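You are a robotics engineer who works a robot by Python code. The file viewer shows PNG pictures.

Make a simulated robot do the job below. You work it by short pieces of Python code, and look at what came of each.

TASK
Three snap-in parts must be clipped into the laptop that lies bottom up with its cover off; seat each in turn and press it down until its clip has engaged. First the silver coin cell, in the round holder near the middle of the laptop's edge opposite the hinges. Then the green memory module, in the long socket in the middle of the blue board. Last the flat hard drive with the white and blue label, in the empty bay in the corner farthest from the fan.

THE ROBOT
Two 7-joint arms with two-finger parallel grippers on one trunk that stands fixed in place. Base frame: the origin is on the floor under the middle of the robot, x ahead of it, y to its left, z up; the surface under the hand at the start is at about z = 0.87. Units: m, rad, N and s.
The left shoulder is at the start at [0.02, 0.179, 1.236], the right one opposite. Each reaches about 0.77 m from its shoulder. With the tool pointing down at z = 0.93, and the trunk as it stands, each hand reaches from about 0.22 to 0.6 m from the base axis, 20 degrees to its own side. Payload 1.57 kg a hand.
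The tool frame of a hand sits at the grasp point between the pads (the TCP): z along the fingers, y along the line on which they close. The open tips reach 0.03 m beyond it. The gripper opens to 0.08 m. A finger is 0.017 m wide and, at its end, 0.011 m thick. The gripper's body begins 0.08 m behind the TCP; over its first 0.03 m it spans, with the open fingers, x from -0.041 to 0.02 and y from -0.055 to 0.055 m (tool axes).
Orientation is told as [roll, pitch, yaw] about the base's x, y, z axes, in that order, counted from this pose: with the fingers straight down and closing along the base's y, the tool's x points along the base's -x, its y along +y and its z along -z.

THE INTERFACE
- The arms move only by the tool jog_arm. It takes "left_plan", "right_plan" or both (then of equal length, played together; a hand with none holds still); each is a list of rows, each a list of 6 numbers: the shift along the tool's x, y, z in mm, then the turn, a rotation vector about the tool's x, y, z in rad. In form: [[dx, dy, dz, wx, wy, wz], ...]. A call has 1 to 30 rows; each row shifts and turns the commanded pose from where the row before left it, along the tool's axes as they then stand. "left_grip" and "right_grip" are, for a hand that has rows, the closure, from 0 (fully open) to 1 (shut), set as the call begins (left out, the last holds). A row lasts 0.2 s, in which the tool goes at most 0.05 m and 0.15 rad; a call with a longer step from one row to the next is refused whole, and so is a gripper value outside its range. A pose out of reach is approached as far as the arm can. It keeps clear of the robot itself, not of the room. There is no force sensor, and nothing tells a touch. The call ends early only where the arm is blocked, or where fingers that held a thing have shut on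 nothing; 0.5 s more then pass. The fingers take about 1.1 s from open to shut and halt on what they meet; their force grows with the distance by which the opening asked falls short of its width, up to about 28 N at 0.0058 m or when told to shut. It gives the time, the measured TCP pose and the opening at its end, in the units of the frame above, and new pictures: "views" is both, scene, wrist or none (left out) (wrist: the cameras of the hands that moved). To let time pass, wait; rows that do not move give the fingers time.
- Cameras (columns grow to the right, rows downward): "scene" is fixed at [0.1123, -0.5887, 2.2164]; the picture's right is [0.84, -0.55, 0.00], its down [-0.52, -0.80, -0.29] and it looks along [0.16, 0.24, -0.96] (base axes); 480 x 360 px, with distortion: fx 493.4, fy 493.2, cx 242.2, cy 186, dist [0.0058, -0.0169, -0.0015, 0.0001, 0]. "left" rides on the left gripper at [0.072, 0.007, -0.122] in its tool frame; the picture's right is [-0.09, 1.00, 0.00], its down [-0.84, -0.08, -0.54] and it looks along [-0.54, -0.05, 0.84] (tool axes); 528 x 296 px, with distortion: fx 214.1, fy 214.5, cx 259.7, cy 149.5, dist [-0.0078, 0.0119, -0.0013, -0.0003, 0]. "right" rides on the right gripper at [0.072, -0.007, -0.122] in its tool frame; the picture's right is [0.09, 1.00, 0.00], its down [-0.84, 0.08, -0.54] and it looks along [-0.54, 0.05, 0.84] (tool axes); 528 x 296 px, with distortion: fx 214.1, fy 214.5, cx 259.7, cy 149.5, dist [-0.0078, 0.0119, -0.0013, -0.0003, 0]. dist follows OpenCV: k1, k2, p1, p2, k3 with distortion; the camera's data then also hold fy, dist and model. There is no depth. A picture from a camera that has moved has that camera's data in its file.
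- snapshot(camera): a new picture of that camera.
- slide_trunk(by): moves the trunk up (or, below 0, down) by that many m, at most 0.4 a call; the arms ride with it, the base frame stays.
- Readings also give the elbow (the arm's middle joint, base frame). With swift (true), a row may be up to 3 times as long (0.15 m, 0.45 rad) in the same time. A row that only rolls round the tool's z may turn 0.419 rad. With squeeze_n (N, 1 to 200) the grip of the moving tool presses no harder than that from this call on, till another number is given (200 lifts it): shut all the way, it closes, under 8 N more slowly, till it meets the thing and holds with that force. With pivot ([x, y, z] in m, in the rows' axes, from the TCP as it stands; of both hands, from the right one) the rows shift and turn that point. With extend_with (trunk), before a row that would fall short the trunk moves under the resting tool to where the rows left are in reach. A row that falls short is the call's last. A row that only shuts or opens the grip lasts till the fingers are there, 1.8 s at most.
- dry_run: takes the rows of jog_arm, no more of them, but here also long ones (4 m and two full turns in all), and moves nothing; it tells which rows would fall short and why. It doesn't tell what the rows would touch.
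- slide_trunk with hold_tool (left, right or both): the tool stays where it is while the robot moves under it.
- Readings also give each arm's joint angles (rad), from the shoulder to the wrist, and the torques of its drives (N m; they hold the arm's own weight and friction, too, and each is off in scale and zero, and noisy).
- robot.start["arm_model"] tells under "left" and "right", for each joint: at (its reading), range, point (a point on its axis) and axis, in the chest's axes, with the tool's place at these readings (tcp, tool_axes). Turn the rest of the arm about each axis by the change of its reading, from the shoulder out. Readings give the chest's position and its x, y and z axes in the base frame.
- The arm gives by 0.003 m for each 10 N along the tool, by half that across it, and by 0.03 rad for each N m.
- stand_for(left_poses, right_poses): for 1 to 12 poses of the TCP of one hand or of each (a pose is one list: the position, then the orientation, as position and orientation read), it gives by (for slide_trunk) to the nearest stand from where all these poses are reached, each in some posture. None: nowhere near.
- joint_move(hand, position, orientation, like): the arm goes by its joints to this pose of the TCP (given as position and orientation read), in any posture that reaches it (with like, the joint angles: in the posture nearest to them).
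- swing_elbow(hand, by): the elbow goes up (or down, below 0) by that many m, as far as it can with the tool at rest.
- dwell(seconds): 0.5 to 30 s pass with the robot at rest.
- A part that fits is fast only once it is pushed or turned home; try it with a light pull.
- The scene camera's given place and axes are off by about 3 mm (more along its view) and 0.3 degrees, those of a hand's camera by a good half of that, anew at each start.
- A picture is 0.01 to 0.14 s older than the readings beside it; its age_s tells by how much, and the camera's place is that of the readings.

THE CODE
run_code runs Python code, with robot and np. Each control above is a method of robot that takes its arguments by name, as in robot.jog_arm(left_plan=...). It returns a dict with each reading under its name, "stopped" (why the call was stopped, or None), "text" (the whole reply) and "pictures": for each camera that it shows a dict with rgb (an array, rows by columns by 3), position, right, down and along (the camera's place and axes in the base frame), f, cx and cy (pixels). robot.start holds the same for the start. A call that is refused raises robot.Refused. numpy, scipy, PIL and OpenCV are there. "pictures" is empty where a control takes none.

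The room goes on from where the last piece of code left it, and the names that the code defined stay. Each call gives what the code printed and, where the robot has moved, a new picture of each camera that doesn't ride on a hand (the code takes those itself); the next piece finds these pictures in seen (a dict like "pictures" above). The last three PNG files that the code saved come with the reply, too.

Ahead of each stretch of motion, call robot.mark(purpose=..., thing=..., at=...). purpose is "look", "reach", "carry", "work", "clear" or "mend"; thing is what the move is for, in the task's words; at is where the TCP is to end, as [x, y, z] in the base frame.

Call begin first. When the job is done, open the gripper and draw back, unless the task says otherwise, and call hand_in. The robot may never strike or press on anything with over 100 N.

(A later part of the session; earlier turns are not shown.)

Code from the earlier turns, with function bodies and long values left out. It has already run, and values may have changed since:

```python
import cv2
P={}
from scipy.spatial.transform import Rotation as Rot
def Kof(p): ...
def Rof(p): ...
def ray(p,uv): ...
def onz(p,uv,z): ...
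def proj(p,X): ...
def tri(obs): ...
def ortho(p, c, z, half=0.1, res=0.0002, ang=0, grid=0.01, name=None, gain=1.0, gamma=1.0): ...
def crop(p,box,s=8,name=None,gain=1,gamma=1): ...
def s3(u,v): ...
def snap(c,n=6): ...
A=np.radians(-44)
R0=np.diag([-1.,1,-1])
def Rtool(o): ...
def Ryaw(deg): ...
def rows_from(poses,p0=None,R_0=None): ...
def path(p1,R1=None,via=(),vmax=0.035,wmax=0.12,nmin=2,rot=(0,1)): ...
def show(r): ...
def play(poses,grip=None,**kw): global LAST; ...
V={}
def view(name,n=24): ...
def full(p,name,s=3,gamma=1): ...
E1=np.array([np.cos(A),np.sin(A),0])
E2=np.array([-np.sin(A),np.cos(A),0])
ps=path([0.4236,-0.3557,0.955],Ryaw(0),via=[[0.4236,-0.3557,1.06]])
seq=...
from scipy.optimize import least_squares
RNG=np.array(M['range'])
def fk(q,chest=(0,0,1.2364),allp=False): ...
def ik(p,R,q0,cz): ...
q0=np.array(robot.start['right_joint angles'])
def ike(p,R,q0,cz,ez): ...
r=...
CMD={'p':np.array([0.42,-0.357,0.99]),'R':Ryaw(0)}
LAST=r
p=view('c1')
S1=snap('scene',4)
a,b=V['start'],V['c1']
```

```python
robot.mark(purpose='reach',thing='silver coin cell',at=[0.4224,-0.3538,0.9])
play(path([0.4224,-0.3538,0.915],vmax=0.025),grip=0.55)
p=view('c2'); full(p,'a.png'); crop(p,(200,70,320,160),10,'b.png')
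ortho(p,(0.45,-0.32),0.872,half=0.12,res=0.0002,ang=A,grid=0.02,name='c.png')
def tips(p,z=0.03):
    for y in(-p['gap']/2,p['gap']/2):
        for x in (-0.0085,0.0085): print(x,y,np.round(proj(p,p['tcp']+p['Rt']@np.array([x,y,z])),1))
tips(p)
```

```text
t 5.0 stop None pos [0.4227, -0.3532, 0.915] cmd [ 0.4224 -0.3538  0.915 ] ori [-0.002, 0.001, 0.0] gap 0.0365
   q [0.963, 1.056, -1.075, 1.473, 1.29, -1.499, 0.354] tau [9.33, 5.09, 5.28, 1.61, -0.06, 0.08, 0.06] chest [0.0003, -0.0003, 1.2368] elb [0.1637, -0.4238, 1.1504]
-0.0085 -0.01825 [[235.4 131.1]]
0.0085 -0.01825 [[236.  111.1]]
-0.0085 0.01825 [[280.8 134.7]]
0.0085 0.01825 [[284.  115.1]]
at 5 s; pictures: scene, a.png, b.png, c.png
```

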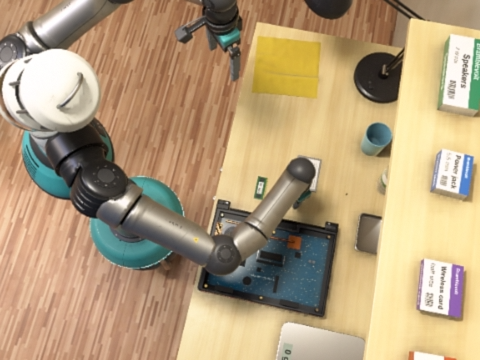

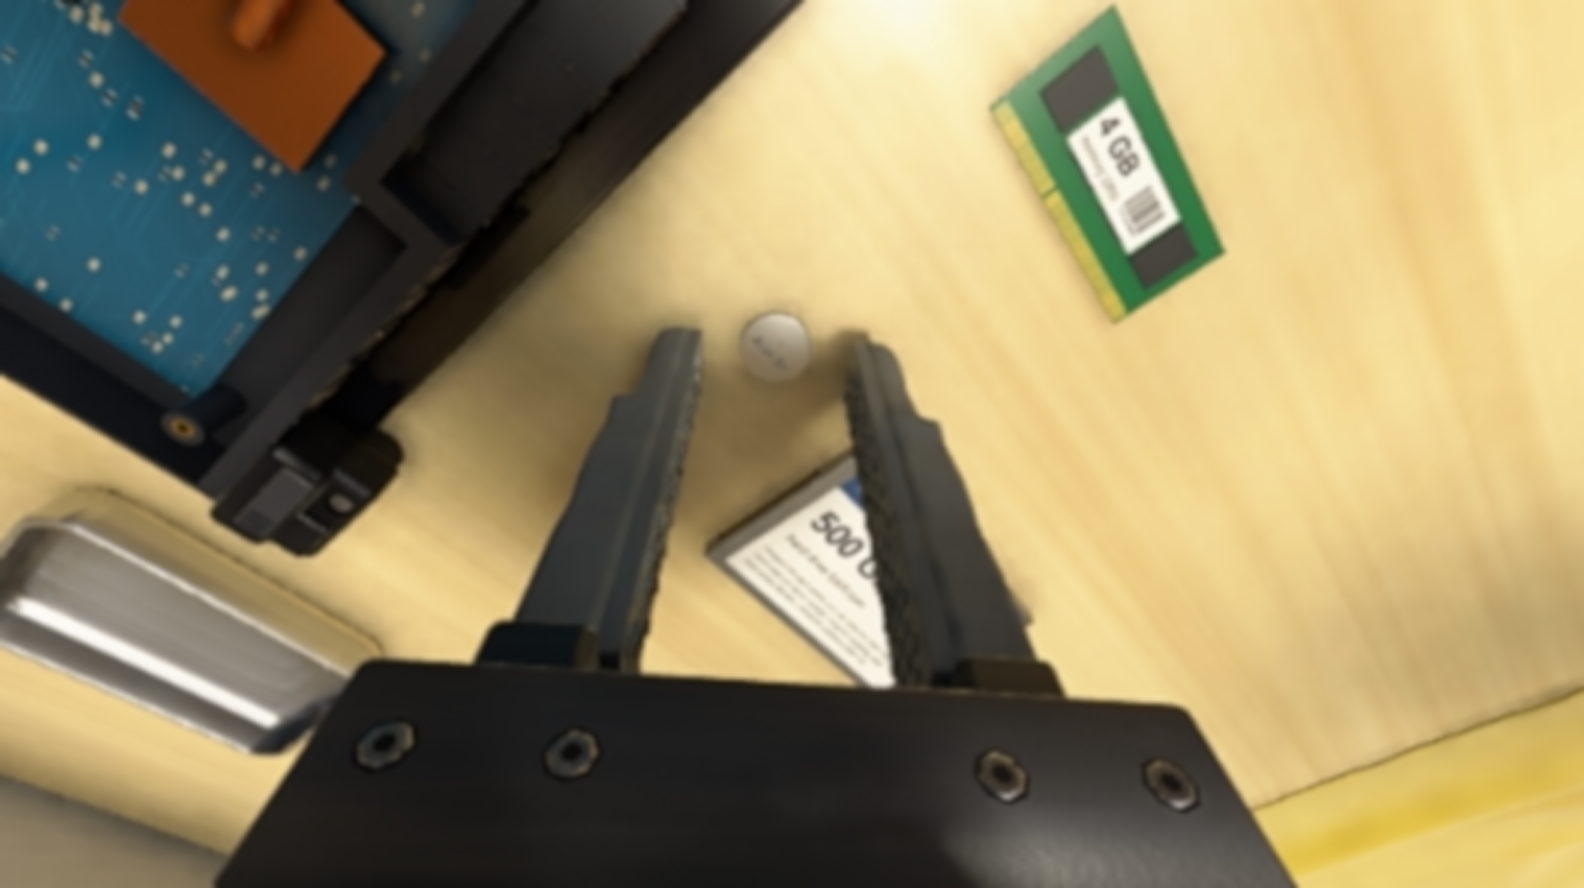

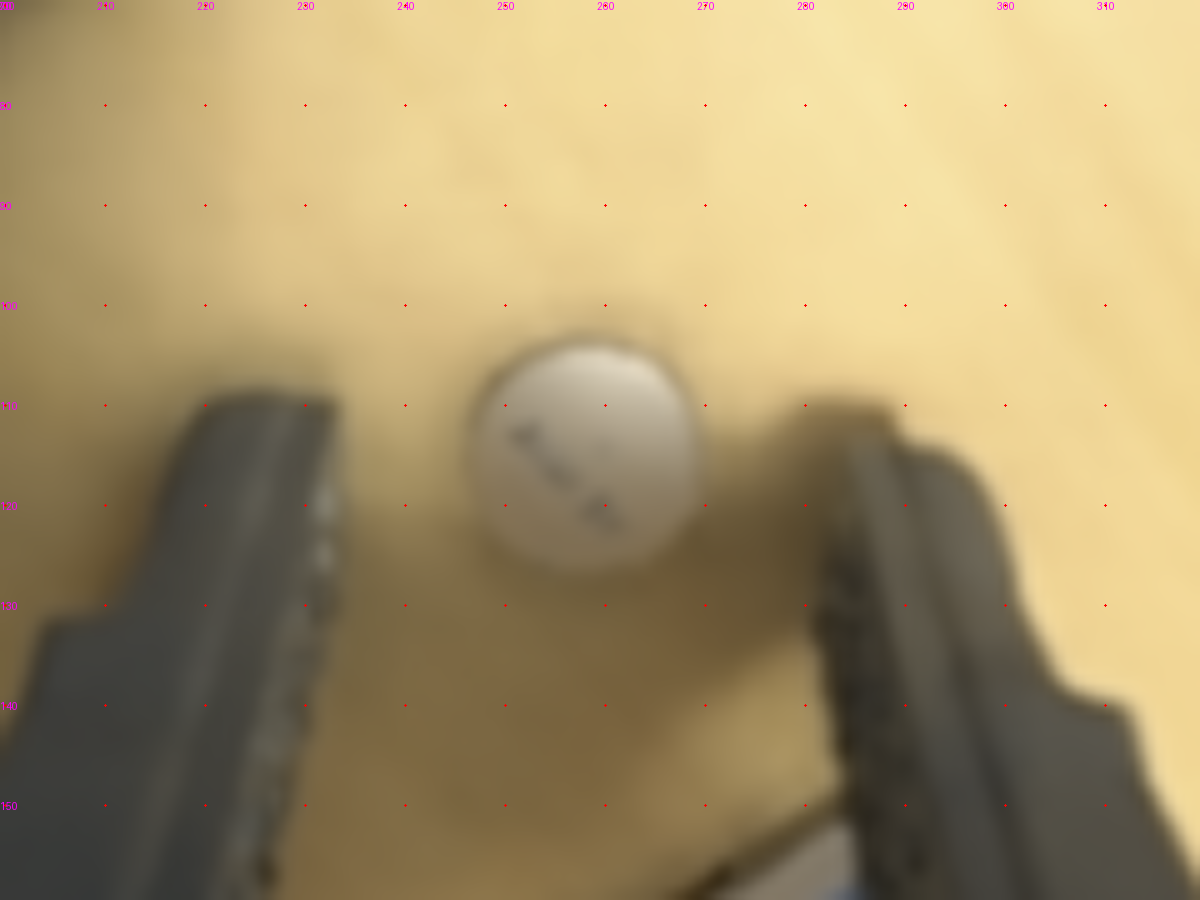

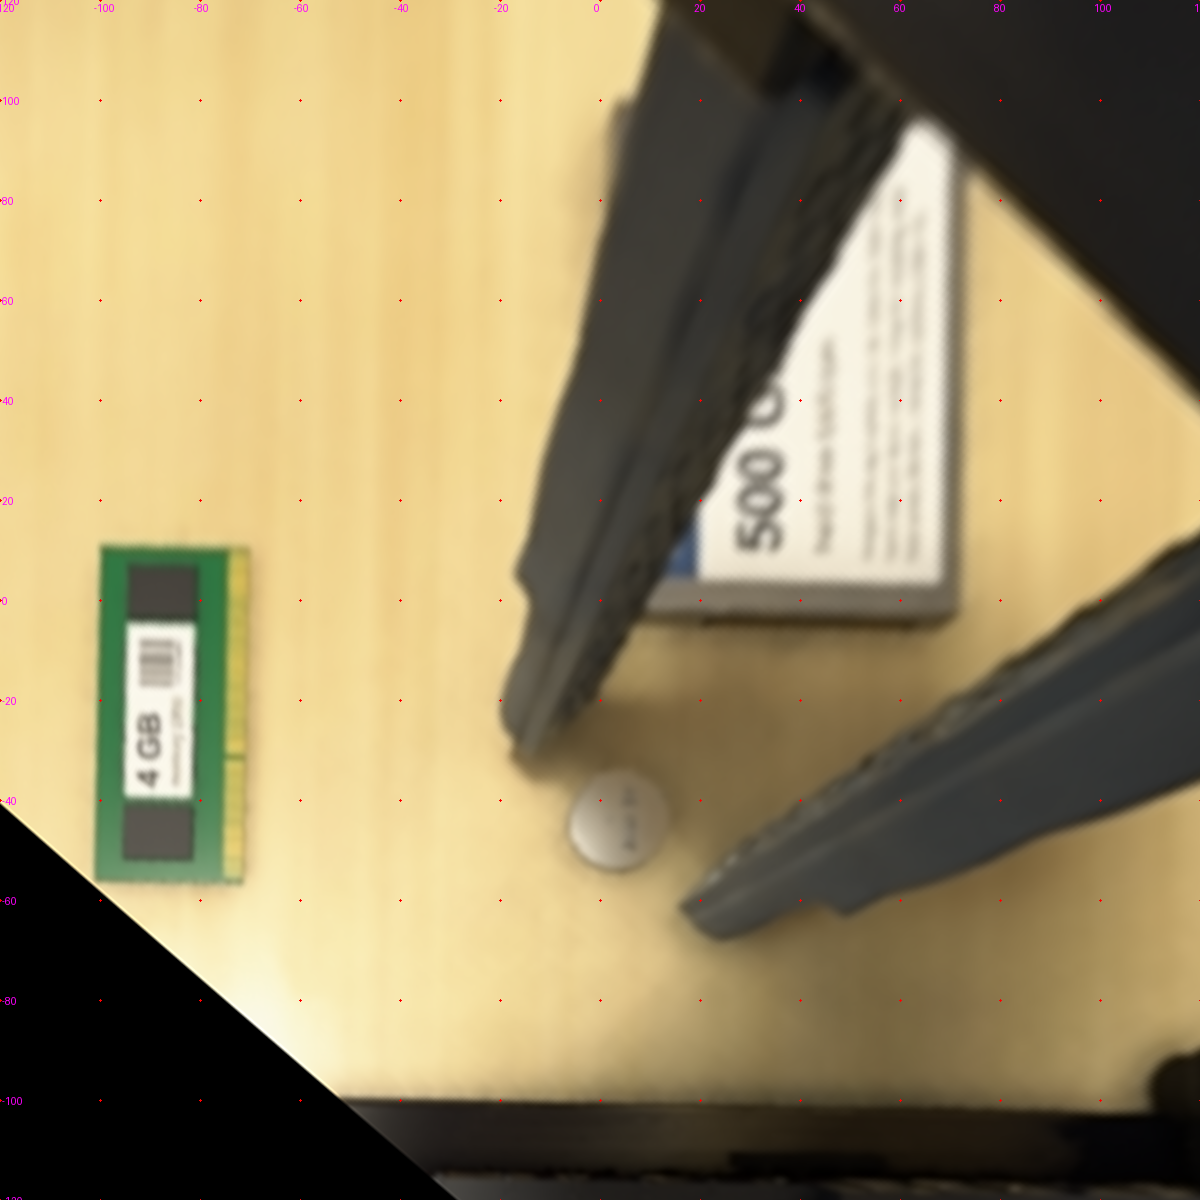

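```python
for k,p in V.items():
    print(k,np.round(p['Rt'].T@(p['position']-p['tcp']),4),np.round(Rof(p)@p['Rt'],4).tolist(),p['position'])
for i in range(3):
    r=robot.snapshot(camera='right'); print(r['text'],r['pictures']['right']['position'],r['pictures']['right']['along'])
def patch(p,c,z,hx,hy,ang=0,res=0.0003):
    e1=np.array([np.cos(ang),np.sin(ang)]); e2=np.array([-e1[1],e1[0]])
    A_,B_=np.meshgrid(np.arange(-hx,hx,res),-np.arange(-hy,hy,res))
    XY=np.array(c[:2])+A_[...,None]*e1+B_[...,None]*e2
    X=np.concatenate([XY,np.full(A_.shape+(1,),z)],-1)
    uv=proj(p,X).reshape(A_.shape+(2,)).astype(np.float32)
    return cv2.remap(p['rgb'].astype(np.float32),uv[...,0],uv[...,1],cv2.INTER_CUBIC)
from scipy.ndimage import map_coordinates,gaussian_filter
def patch2(p,c,z,hx,hy,ang=0,res=0.0004):
    e1=np.array([np.cos(ang),np.sin(ang)]); e2=np.array([-e1[1],e1[0]])
    A_,B_=np.meshgrid(np.arange(-hx,hx+1e-9,res),-np.arange(-hy,hy+1e-9,res))
    XY=np.array(c[:2])+A_[...,None]*e1+B_[...,None]*e2
    X=np.concatenate([XY,np.full(A_.shape+(1,),z)],-1)
    uv=proj(p,X)
    if 'sp' not in p:
        from scipy.ndimage import spline_filter
        p['sp']=spline_filter(p['rgb'].astype(float).mean(2))
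    return map_coordinates(p['sp'],[uv[:,1],uv[:,0]],prefilter=False,mode='nearest').reshape(A_.shape)
def match(pa,pb,c,z,hx,hy,ang=0,res=0.0004):
    # returns pixel in pa of c, matched pixel in pb
    c=np.array(c[:2]); X=np.r_[c,z]
    da=np.linalg.norm(X-pa['position']);db=np.linalg.norm(X-pb['position'])
    sa=1.1*da/pa['f'];sb=1.1*db/pb['f'];s=max(sa,sb)+1e-5
    ga=np.sqrt(s*s-sa*sa)/res;gb=np.sqrt(s*s-sb*sb)/res
    def nrm(x,g):
        x=gaussian_filter(x,g); x=x-gaussian_filter(x,0.004/res); return (x-x.mean())/x.std()
    T=nrm(patch2(pa,c,z,hx,hy,ang,res),ga)
    f=lambda d:(nrm(patch2(pb,c+d/1000,z,hx,hy,ang,res),gb)-T).ravel()
    s_=least_squares(f,[0.01,0.01],diff_step=None,x_scale=1.0)
    return proj(pa,X)[0],proj(pb,np.r_[c+s_.x/1000,z])[0],1-np.mean(s_.fun**2)/2,s_.x
O=np.array([0.45,-0.32,0])
for n,(u,v,hx,hy,z) in dict(memlabel=(-88,-22,8,19,0.874),memgold=(-72,-22,5,36,0.872),memall=(-86,-22,18,37,0.872),hdd=(45,18,22,16,0.877),coin=(3.8,-43.7,12,12,0.873)).items():
    c=O+u/1000*E1+v/1000*E2
    for k in ('c1','start'):
        ua,ub,q,d=match(V['c2'],V[k],c,z,hx/1000,hy/1000,A); X,e=tri([(V['c2'],ua),(V[k],ub)]); print(n,k,np.round(X,4),e,round(q,3),d.round(2))
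    ua,ub,q,d=match(V['c2'],P['left'],c,z,hx/1000,hy/1000,A); X,e=tri([(V['c2'],ua),(P['left'],ub)]); print(n,'left',np.round(X,4),e,round(q,3),d.round(2))
```

```text
start [ 0.074  -0.0061 -0.1228] [[0.0902, 0.9959, -0.0019], [-0.8373, 0.0748, -0.5415], [-0.5392, 0.0505, 0.8407]] [ 0.2014 -0.4288  1.2624]
c1 [ 0.0722 -0.005  -0.1221] [[0.09, 0.9959, 0.0021], [-0.8367, 0.0768, -0.5422], [-0.5402, 0.047, 0.8402]] [ 0.3475 -0.3613  1.1118]
c2 [ 0.0727 -0.0064 -0.1213] [[0.0909, 0.9959, -0.0015], [-0.8379, 0.0757, -0.5406], [-0.5382, 0.0504, 0.8413]] [ 0.3501 -0.3594  1.0364]
taken [ 0.3501 -0.3594  1.0364] [ 0.5374  0.0488 -0.8419]
taken [ 0.3501 -0.3594  1.0364] [ 0.5374  0.0488 -0.8419]
taken [ 0.3501 -0.3594  1.0364] [ 0.5374  0.0488 -0.8419]
memlabel c1 [ 0.3723 -0.2721  0.8689] [array([-0.19,  0.36]), array([ 0.11, -0.26])] 0.981 [0.65 0.71]
memlabel start [ 0.3718 -0.2735  0.8731] [array([0.87, 0.5 ]), array([-0.3, -0.2])] 0.809 [0.37 1.57]
memlabel left [ 0.3729 -0.2749  0.8745] [array([-0.8 ,  2.38]), array([-0.18, -0.79])] 0.908 [ 3.16 -0.53]
memgold c1 [ 0.384  -0.2837  0.8672] [array([-0.12,  0.18]), array([ 0.08, -0.13])] 0.982 [0.51 0.53]
memgold start [ 0.3821 -0.2879  0.8651] [array([-5.6, -3.6]), array([2.05, 1.43])] 0.216 [-6.73 -9.41]
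memgold left [ 0.3843 -0.2863  0.873 ] [array([-0.7 ,  2.09]), array([-0.12, -0.73])] 0.97 [ 2.95 -1.09]
memall c1 [ 0.3736 -0.2744  0.8685] [array([-0.18,  0.34]), array([ 0.11, -0.25])] 0.973 [0.58 0.43]
memall start [ 0.3725 -0.2775  0.875 ] [array([0.12, 0.07]), array([-0.04, -0.03])] 0.745 [ 1.01 -0.16]
memall left [ 0.3737 -0.2776  0.875 ] [array([-0.65,  1.96]), array([-0.15, -0.65])] 0.945 [ 2.51 -2.85]
hdd c1 [ 0.4994 -0.3376  0.872 ] [array([ 0.09, -0.  ]), array([-0.07,  0.  ])] 0.839 [1.37 0.35]
hdd start [ 0.5066 -0.3362  0.8648] [array([0.35, 0.43]), array([-0.16, -0.19])] 0.761 [ 2.82 -0.33]
hdd left [ 0.4973 -0.3392  0.8767] [array([-1.17,  1.55]), array([ 0.39, -0.66])] 0.685 [ 3.93 -2.35]
coin c1 [ 0.4259 -0.3539  0.865 ] [array([-0.04, -0.  ]), array([0.03, 0.  ])] 0.459 [ 0.99 -0.06]
coin start [ 0.4274 -0.3519  0.8551] [array([ 2.03, -2.84]), array([-0.86,  1.16])] 0.243 [-7.87  0.15]
coin left [ 0.4185 -0.3535  0.8772] [array([ 1.12, -2.26]), array([-0.17,  0.86])] 0.343 [-4.95 -0.6 ]
at 5 s; pictures: none, as the robot has not moved
```

```python
V['start']['r']=robot.start; V['c2']['r']=LAST
V['c1']['r']={'right_joint angles':[1.096, 1.11, -1.038, 1.553, 1.363, -1.669, 0.382],'chest position':[0.0002, -0.0001, 1.2367]}
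CP=np.array([0.0724,-0.0065,-0.122])
CR=np.mean([Rof(p)@p['Rt'] for p in V.values()],0);u_,s_,vt_=np.linalg.svd(CR);CR=u_@vt_
def eul(R): return Rot.from_matrix(R@R0).as_euler('xyz')
def rep(k):
    p=V[k]; a,b=fk(p['r']['right_joint angles'])
    Rc=Rof(p).T@CR; pc=p['position']-Rc@CP
    print(k)
    for n,x,R in (('cmd',p['cmd']['p'],p['cmd']['R']),('tcp',p['tcp'],p['Rt']),('cam',pc,Rc),('fk',a,b)): print('  ',n,np.round(x,4),np.round(eul(R),4))
np.set_printoptions(suppress=True,linewidth=160)
for k in V: rep(k)
_view=view
def view(name,n=24):
    p=_view(name,n); p['r']=LAST; rep(name); return p
ortho(V['c2'],O-0.086*E1-0.022*E2,0.871,half=0.04,res=0.00008,ang=A,grid=0.01,name='a.png')
```

```text
start
   cmd [ 0.2755 -0.4228  1.1397] [-0.001 -0.001  0.   ]
   tcp [ 0.2755 -0.4228  1.1397] [-0.001 -0.001  0.   ]
   cam [ 0.2739 -0.4223  1.1405] [ 0.0005 -0.001  -0.0002]
   fk [ 0.2741 -0.4228  1.1407] [-0.0004 -0.0001 -0.0011]
c1
   cmd [ 0.42  -0.357  0.99 ] [0. 0. 0.]
   tcp [ 0.4196 -0.3566  0.9896] [-0.001  0.001 -0.003]
   cam [ 0.4199 -0.3555  0.9898] [-0.0035 -0.0001 -0.0034]
   fk [ 0.4201 -0.3564  0.9898] [-0.0014  0.0023 -0.0045]
c2
   cmd [ 0.4224 -0.3538  0.915 ] [0. 0. 0.]
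   tcp [ 0.4227 -0.3532  0.915 ] [-0.002  0.001  0.   ]
   cam [ 0.4222 -0.353   0.9142] [-0.001   0.0021  0.0006]
   fk [ 0.4232 -0.3536  0.9155] [-0.0019  0.0016  0.0003]
at 5 s; pictures: a.png
```

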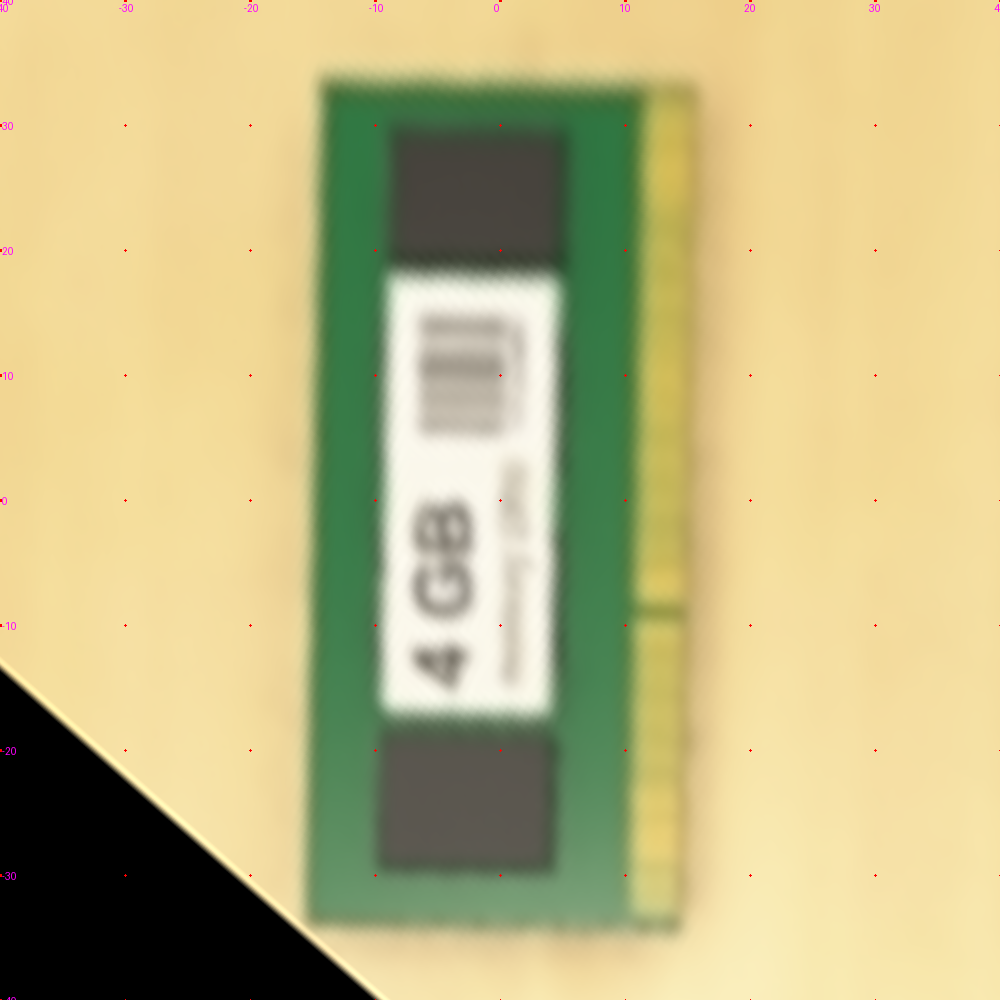

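```python
def fused(p):
    a,b=fk(p['r']['right_joint angles'],(0,0,p.get('cz',1.2364)))
    Rc=Rof(p).T@CR; pc=p['position']-Rc@CP
    return np.mean([p['tcp'],pc,a],0),Rot.from_matrix([p['Rt'],Rc,b]).mean().as_matrix()
HE={'p':CP.copy(),'R':CR.copy()}
def camat(p,t,R):
    q={k:p[k] for k in('rgb','f','fy','cx','cy','dist')}
    q['position']=t+R@HE['p']; Rc=HE['R']@R.T; q['right'],q['down'],q['along']=Rc; q['tcp']=t;q['Rt']=R;q['gap']=p['gap']; return q
def F(k): return camat(V[k],*fused(V[k]))
def TF(k): return camat(V[k],np.zeros(3),R0)   # tool-fixed frame, axes like base at yaw 0
t=TF('c1')
for uv in [(203.5,106.8),(205,127),(312.3,116.3),(308.3,135),(233.3,109.2),(284.7,113.5)]: print(np.round(onz(t,uv,-0.03)*1000,1))
print('coin',onz(TF('c2'),(258,115.2),-0.0435)*1000,onz(F('c2'),(258,115.2),0.8715),onz(F('c1'),(260.8,90.4),0.8715))
for n,(u,v,hx,hy,z) in dict(memlabel=(-88,-22,8,19,0.872),memgold=(-72,-22,5,36,0.872),memall=(-86,-22,18,37,0.872),hdd=(50,14,18,12,0.874)).items():
    c=O+u/1000*E1+v/1000*E2
    a,b=F('c2'),F('c1')
    ua,ub,q,d=match(a,b,c,z,hx/1000,hy/1000,A); X,e=tri([(a,ua),(b,ub)]); print(n,np.round(X,4),e,round(q,3),d.round(2))
```

```text
[ -8.9 -42.9 -30. ]
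[  8.  -42.6 -30. ]
[ -8.7  39.9 -30. ]
[  7.7  40.3 -30. ]
[ -9.  -20.6 -30. ]
[ -9.1  18.4 -30. ]
coin [  0.07638276  -1.27027115 -43.5       ] [ 0.42267434 -0.35459345  0.8715    ] [ 0.4221608  -0.35475317  0.8715    ]
memlabel [ 0.3712 -0.2752  0.873 ] [array([ 0.05, -0.11]), array([-0.03,  0.08])] 0.983 [-0.17 -0.12]
memgold [ 0.3827 -0.286   0.8726] [array([ 0.1 , -0.15]), array([-0.07,  0.11])] 0.983 [-0.25  0.  ]
memall [ 0.3727 -0.2764  0.8726] [array([ 0.05, -0.1 ]), array([-0.03,  0.07])] 0.973 [-0.16 -0.07]
hdd [ 0.4919 -0.3451  0.8782] [array([-0.06, -0.  ]), array([0.05, 0.  ])] 0.981 [-1.15 -0.2 ]
at 5 s; pictures: none, as the robot has not moved
```

```python
HE['p']=CP+np.array([-0.0005,0.0012,0])
play(path([0.4227,-0.3538,0.8998],vmax=0.007))
p=view('c3'); crop(p,(200,70,320,160),10,'b.png',gamma=0.8)
a,b=F('c3'),F('c1')
for n,(u,v,hx,hy,z) in dict(memlabel=(-88,-22,8,19,0.872),memgold=(-72,-22,5,30,0.872)).items():
    c=O+u/1000*E1+v/1000*E2
    ua,ub,q,d=match(a,b,c,z,hx/1000,hy/1000,A); X,e=tri([(a,ua),(b,ub)]); print(n,np.round(X,4),e,round(q,3),d.round(2))
```

```text
t 5.9 stop None pos [0.4228, -0.3529, 0.9001] cmd [ 0.4227 -0.3538  0.8998] ori [-0.002, 0.001, -0.002] gap 0.0365
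   q [0.939, 1.04, -1.082, 1.447, 1.276, -1.466, 0.347] tau [9.29, 4.76, 5.17, 1.65, -0.1, 0.1, 0.05] chest [0.0004, -0.0001, 1.2367] elb [0.1625, -0.4185, 1.1463]
c3
   cmd [ 0.4227 -0.3538  0.8998] [0. 0. 0.]
   tcp [ 0.4228 -0.3529  0.9001] [-0.002  0.001 -0.002]
   cam [ 0.4229 -0.3525  0.8992] [-0.0021  0.0009  0.0003]
   fk [ 0.4236 -0.3533  0.9003] [-0.0019  0.0021 -0.0011]
memlabel [ 0.3709 -0.2762  0.8748] [array([ 0.14, -0.26]), array([-0.08,  0.17])] 0.977 [-0.43 -0.48]
memgold [ 0.383  -0.2853  0.8711] [array([ 0.12, -0.16]), array([-0.07,  0.11])] 0.981 [-0.17  0.24]
at 6 s; pictures: scene, b.png
```

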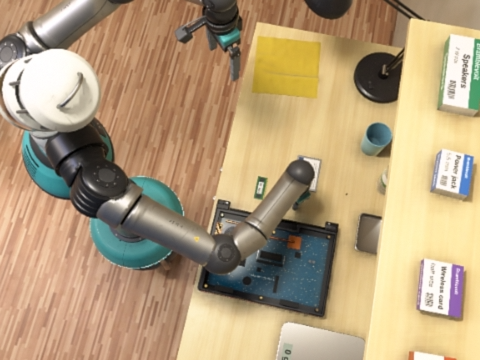

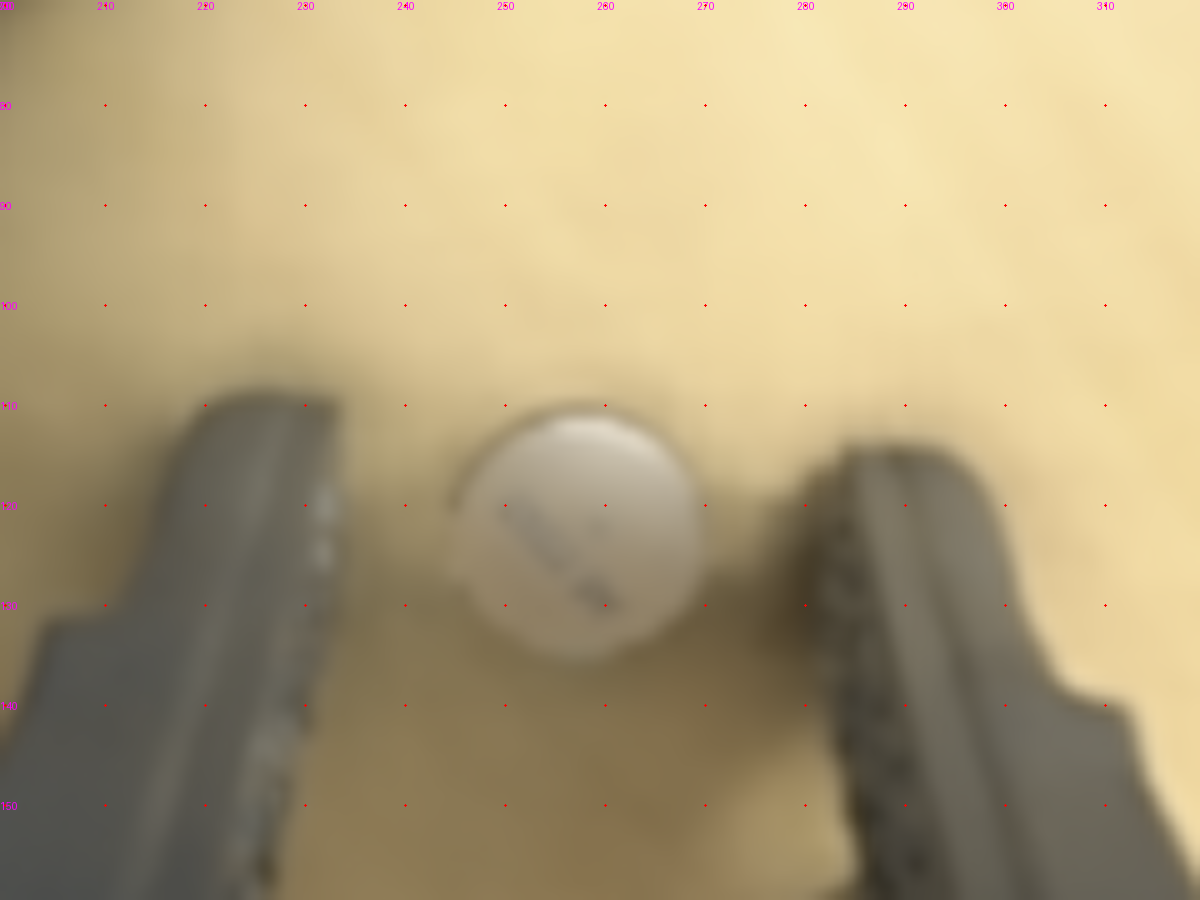

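```python
play([(np.array([0.4227,-0.3542,0.8988]),CMD['R'])])
p=view('c4',8)
hold=lambda n=1:[(CMD['p'].copy(),CMD['R'].copy())]*n
play(hold(),grip=1.0,squeeze_n=16)
p=view('c5'); crop(p,(200,70,320,160),10,'b.png',gamma=0.8)
```

```text
t 6.2 stop None pos [0.4228, -0.3528, 0.9] cmd [ 0.4227 -0.3542  0.8988] ori [-0.002, 0.001, 0.0] gap 0.0364
   q [0.937, 1.04, -1.082, 1.447, 1.276, -1.464, 0.347] tau [8.37, 4.68, 4.92, 0.9, -0.11, 0.28, 0.01] chest [0.0002, -0.0001, 1.2368] elb [0.1625, -0.4185, 1.1463]
c4
   cmd [ 0.4227 -0.3542  0.8988] [0. 0. 0.]
   tcp [ 0.4228 -0.3528  0.9   ] [-0.002  0.001  0.   ]
   cam [ 0.4229 -0.3524  0.8992] [-0.002  -0.0002  0.0006]
   fk [ 0.4233 -0.3532  0.8995] [-0.0012  0.0022 -0.0011]
t 7.8 stop None pos [0.4224, -0.3534, 0.9] cmd [ 0.4227 -0.3542  0.8988] ori [0.0, -0.001, -0.002] gap 0.0187
   q [0.935, 1.044, -1.08, 1.449, 1.278, -1.461, 0.346] tau [8.37, 4.68, 4.65, 1.35, 0.03, 0.06, 0.04] chest [0.0001, -0.0001, 1.2368] elb [0.1644, -0.4178, 1.1474]
c5
   cmd [ 0.4227 -0.3542  0.8988] [0. 0. 0.]
   tcp [ 0.4224 -0.3534  0.9   ] [-0.    -0.001 -0.002]
   cam [ 0.4244 -0.3535  0.8998] [-0.0005 -0.0032  0.0003]
   fk [ 0.423  -0.354   0.8998] [ 0.0005 -0.0002 -0.0023]
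at 8 s; pictures: scene, b.png
```

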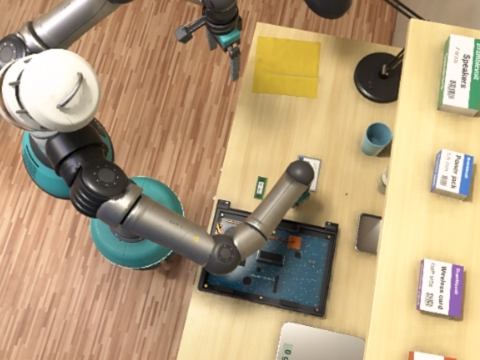

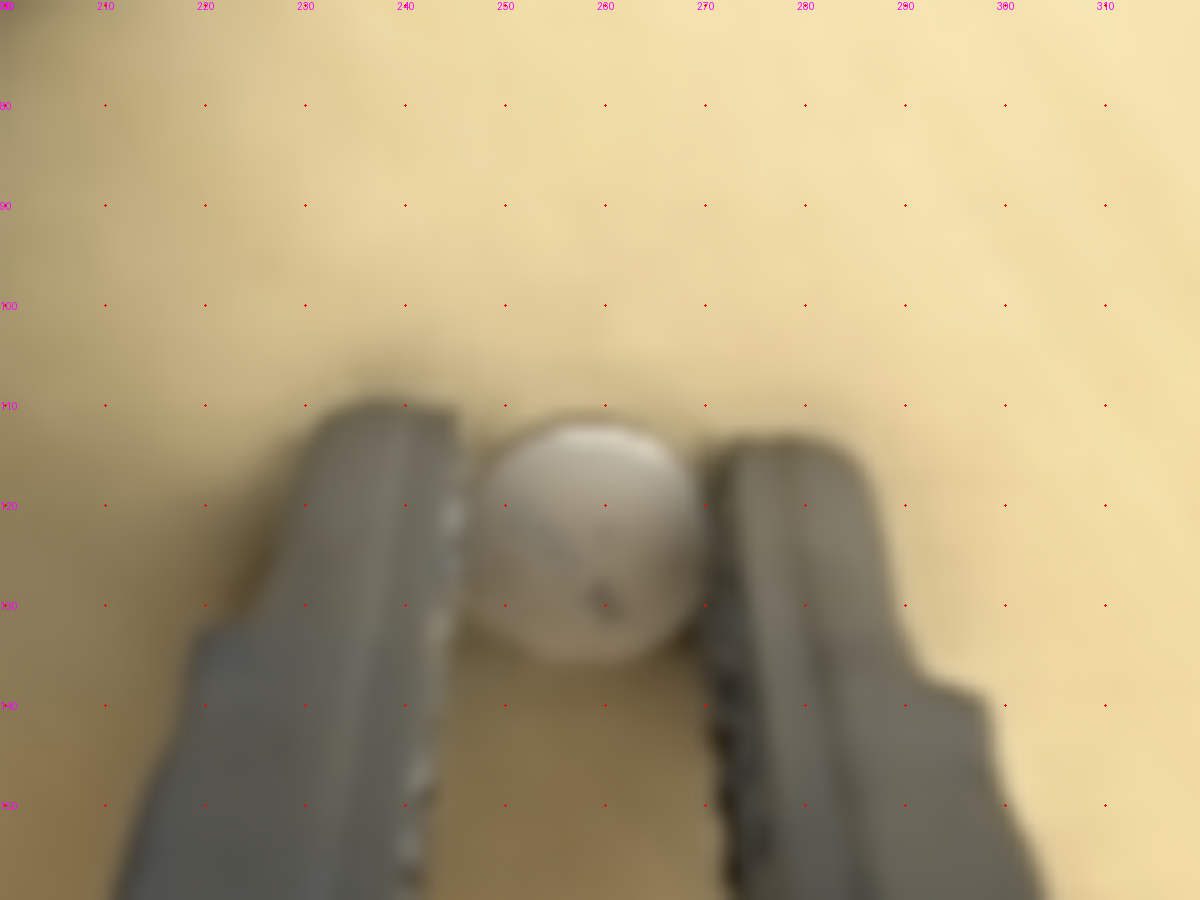

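```python
robot.mark(purpose='carry',thing='silver coin cell',at=[0.1975,-0.475,0.92])
ps=path([0.1975,-0.475,0.955],via=[[0.4227,-0.3542,0.99],[0.40,-0.365,0.99],[0.1975,-0.475,1.0]],vmax=0.04)
print(np.round([x[0] for x in ps],3))
play(ps)
p=view('h1'); full(p,'a.png',gamma=0.8); crop(p,(200,70,320,160),10,'b.png',gamma=0.7)
ortho(F('h1'),(0.27,-0.51),0.886,half=0.12,res=0.0002,ang=A,grid=0.02,name='c.png',gamma=0.7)
```

```text
[[ 0.422 -0.354  0.914]
 [ 0.419 -0.356  0.937]
 [ 0.406 -0.363  0.962]
 [ 0.379 -0.377  0.978]
 [ 0.346 -0.395  0.984]
 [ 0.312 -0.413  0.987]
 [ 0.279 -0.431  0.986]
 [ 0.249 -0.447  0.982]
 [ 0.223 -0.461  0.976]
 [ 0.204 -0.471  0.967]
 [ 0.198 -0.475  0.955]]
t 10.5 stop None pos [0.1962, -0.4754, 0.9528] cmd [ 0.1975 -0.475   0.955 ] ori [0.0, -0.001, 0.002] gap 0.0187
   q [0.812, 1.958, -1.325, 1.998, 1.634, -1.035, 0.059] tau [1.18, 7.41, 4.88, -0.18, -0.08, -0.09, 0.04] chest [-0.0005, 0.0001, 1.2356] elb [-0.0363, -0.4563, 1.2986]
h1
   cmd [ 0.1975 -0.475   0.955 ] [0. 0. 0.]
   tcp [ 0.1962 -0.4754  0.9528] [ 0.    -0.001  0.002]
   cam [ 0.1963 -0.4728  0.9525] [-0.0015 -0.0007  0.002 ]
   fk [ 0.1971 -0.4737  0.9541] [ 0.0008 -0.0013 -0.001 ]
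at 10 s; pictures: scene, a.png, b.png, c.png
```

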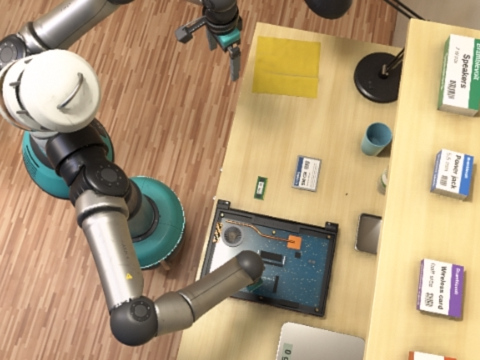

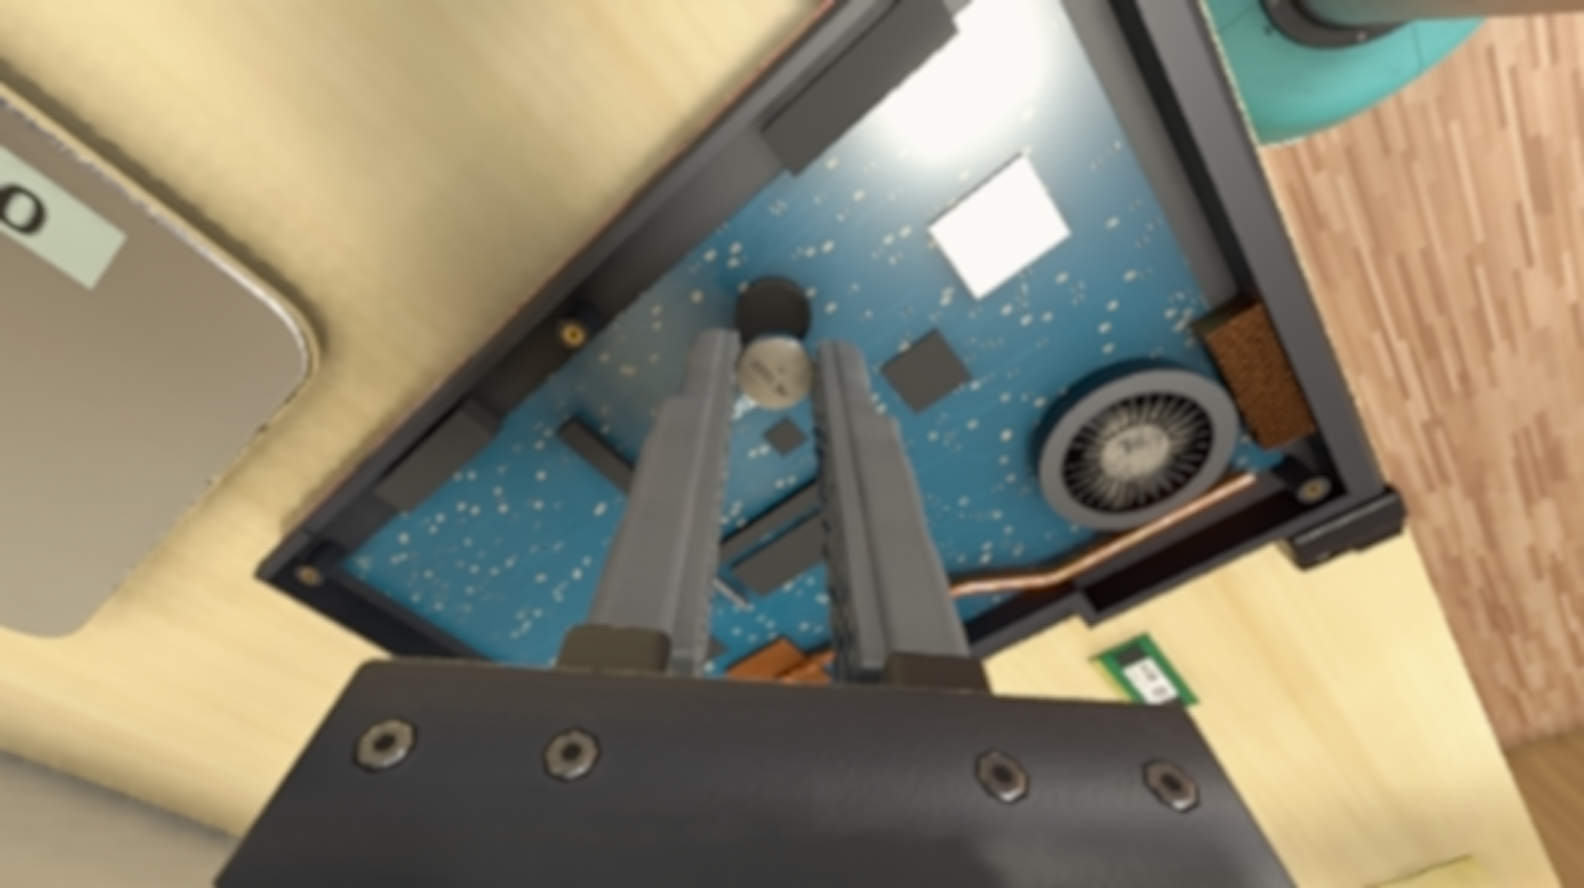

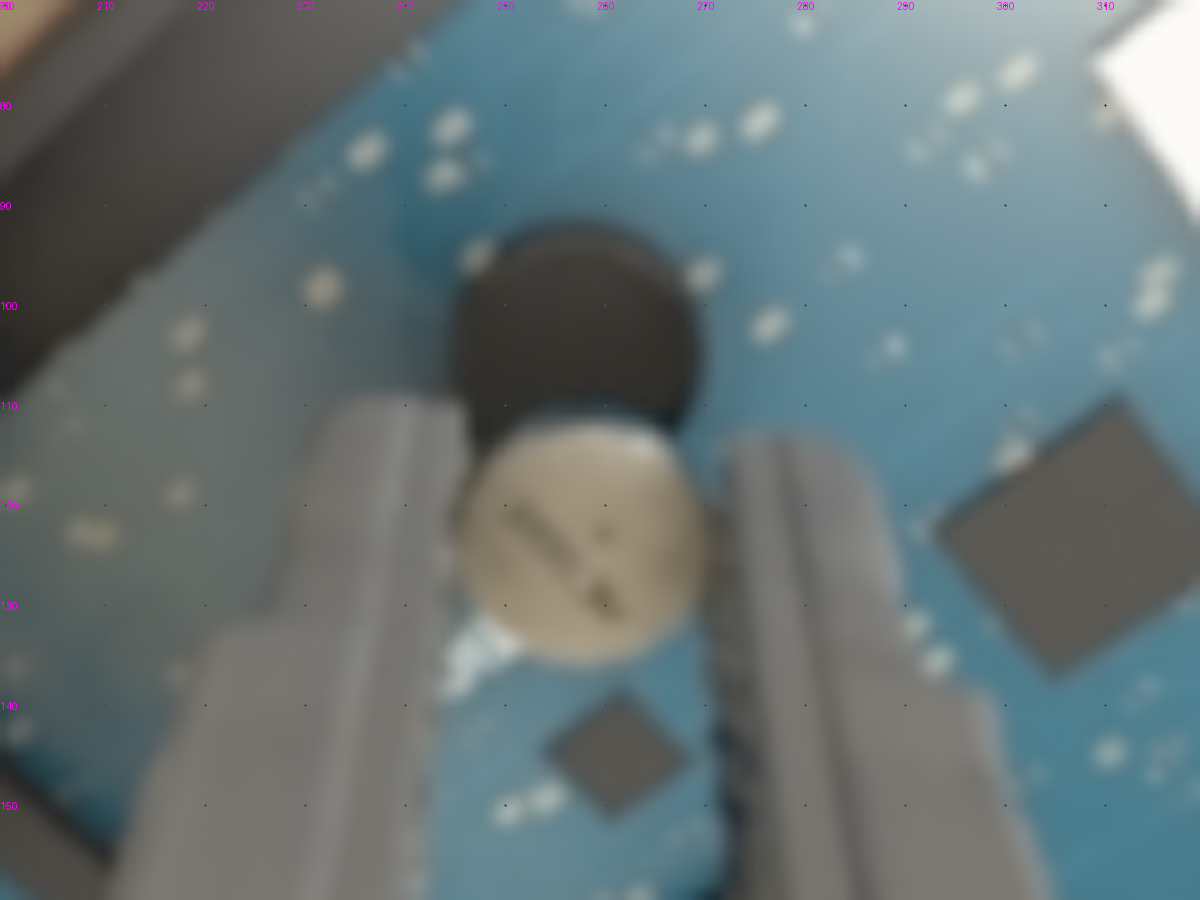

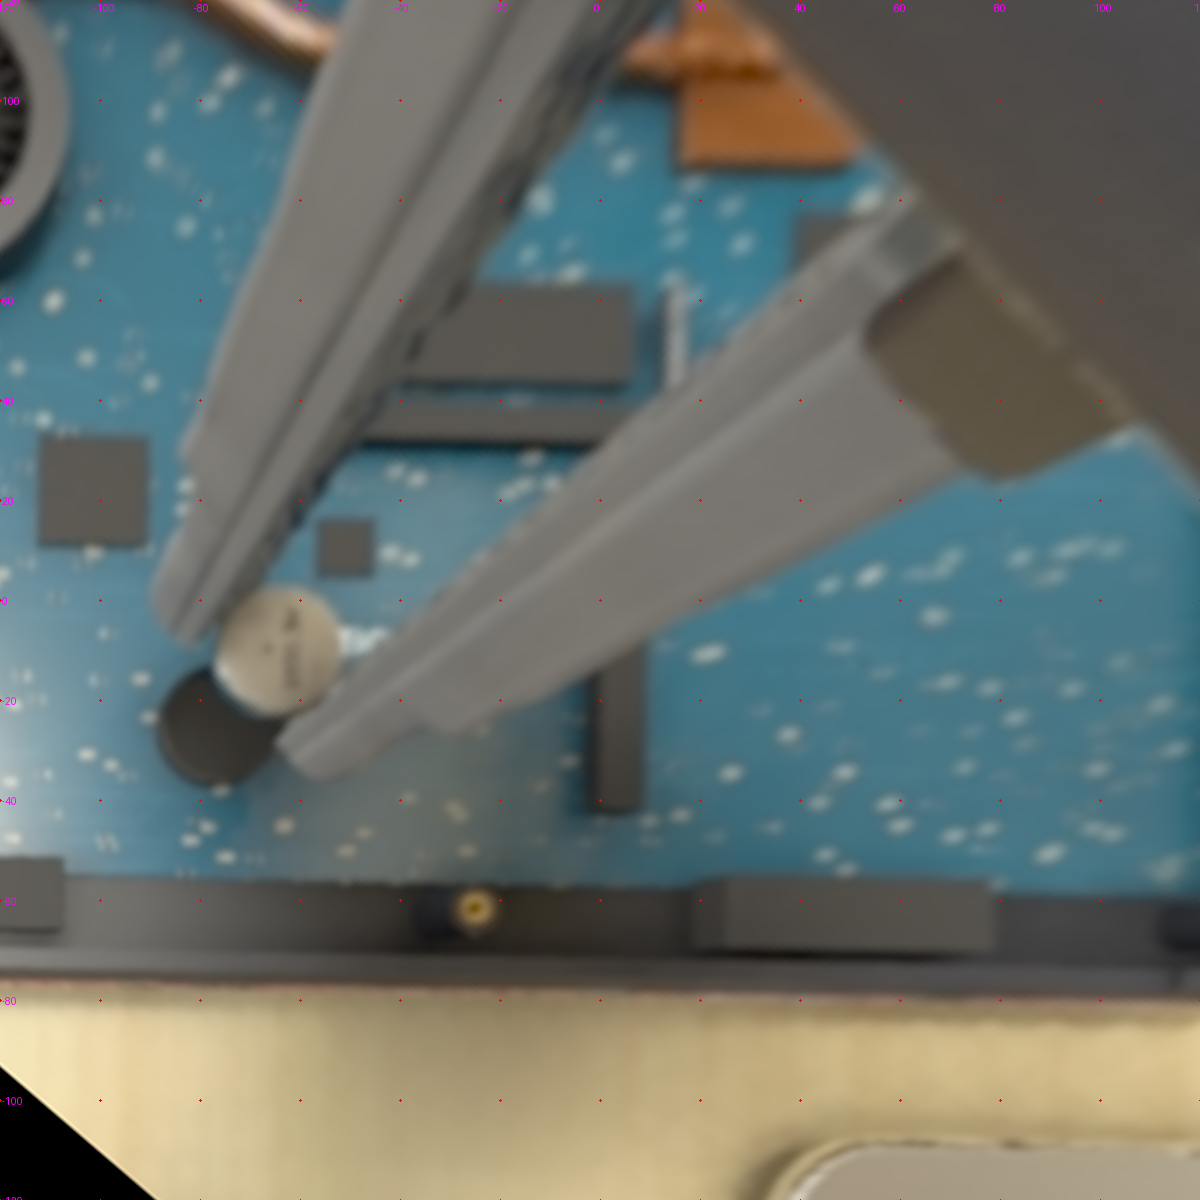

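```python
p=view('h1',60)
crop(p,(236,84,280,124),24,'a.png',gain=3.0,gamma=1.0)
from scipy.ndimage import maximum_filter
def dots(p,zb,thr=5):
    g=p['rgb'][...,0].astype(float)
    d=gaussian_filter(g,0.7)-gaussian_filter(g,2.2)
    m=(d==maximum_filter(d,5))&(d>thr); out=[]
    bl=cv2.medianBlur(p['rgb'].astype(np.uint8),11).astype(int)
    for v,u in zip(*np.nonzero(m)):
        if not(4<u<g.shape[1]-5 and 4<v<g.shape[0]-5):continue
        w=bl[v-3:v+4,u-3:u+4]
        if (w[...,1]-w[...,0]).min()<2 or (w[...,2]-w[...,0]).min()<-6:continue
        H=np.array([[d[v,u+1]+d[v,u-1]-2*d[v,u],(d[v+1,u+1]+d[v-1,u-1]-d[v+1,u-1]-d[v-1,u+1])/4],[0,d[v+1,u]+d[v-1,u]-2*d[v,u]]]);H[1,0]=H[0,1]
        ev=np.linalg.eigvalsh(-H)
        if ev[0]<0.35*ev[1]:continue
        o=-np.linalg.solve(H,[(d[v,u+1]-d[v,u-1])/2,(d[v+1,u]-d[v-1,u])/2])
        out.append((u+o[0],v+o[1]))
    uv=np.array(out); return uv,np.array([onz(p,x,zb) for x in uv])
from scipy.spatial import cKDTree
def pairs(ka,kb,zb,tol=0.002):
    a,b=F(ka),F(kb);ua,Xa=dots(a,zb);ub,Xb=dots(b,zb)
    d,i=cKDTree(Xb).query(Xa);ok=d<tol
    return np.array([np.r_[tri([(a,x),(b,y)])[0]] for x,y in zip(ua[ok],ub[i[ok]])]),(Xb[i[ok]]-Xa[ok])
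for ka,kb in(('h1','start'),('c1','start'),('c2','start'),('c1','c2')):
    X,d=pairs(ka,kb,0.886);print(ka,kb,len(X),np.median(X[:,2]),X[:,2].std(),np.median(d,0))
L0=np.array([0.27,-0.51,0])
def Lp(u,v,z=0): return L0+u/1000*E1+v/1000*E2+np.array([0,0,z])
def Lc(X): return np.round([(X-L0)@E1*1000,(X-L0)@E2*1000,X[2]*1000],2)
ortho(F('start'),(0.27,-0.51),0.886,half=0.12,res=0.0002,ang=A,grid=0.02,name='c.png',gamma=0.7)
crop(p,(80,100,280,230),7,'b.png',gamma=0.6)
```

```text
h1
   cmd [ 0.1975 -0.475   0.955 ] [0. 0. 0.]
   tcp [ 0.1962 -0.4754  0.9528] [ 0.    -0.001  0.002]
   cam [ 0.1963 -0.4728  0.9525] [-0.0015 -0.0007  0.002 ]
   fk [ 0.1971 -0.4737  0.9541] [ 0.0008 -0.0013 -0.001 ]
h1 start 54 0.8870198445775139 0.0005224204563847412 [-0.00058336 -0.00015837  0.        ]
c1 start 11 0.8872513439049672 0.0018606211005802943 [ 0.00138873 -0.00020365  0.        ]
c2 start 12 0.886755676571048 0.0010018105531036923 [0.00117655 0.00006151 0.        ]
c1 c2 31 0.8869405423719475 0.0009271144701460382 [ 0.00021414 -0.00024786  0.        ]
at 10 s; pictures: a.png, c.png, b.png
```

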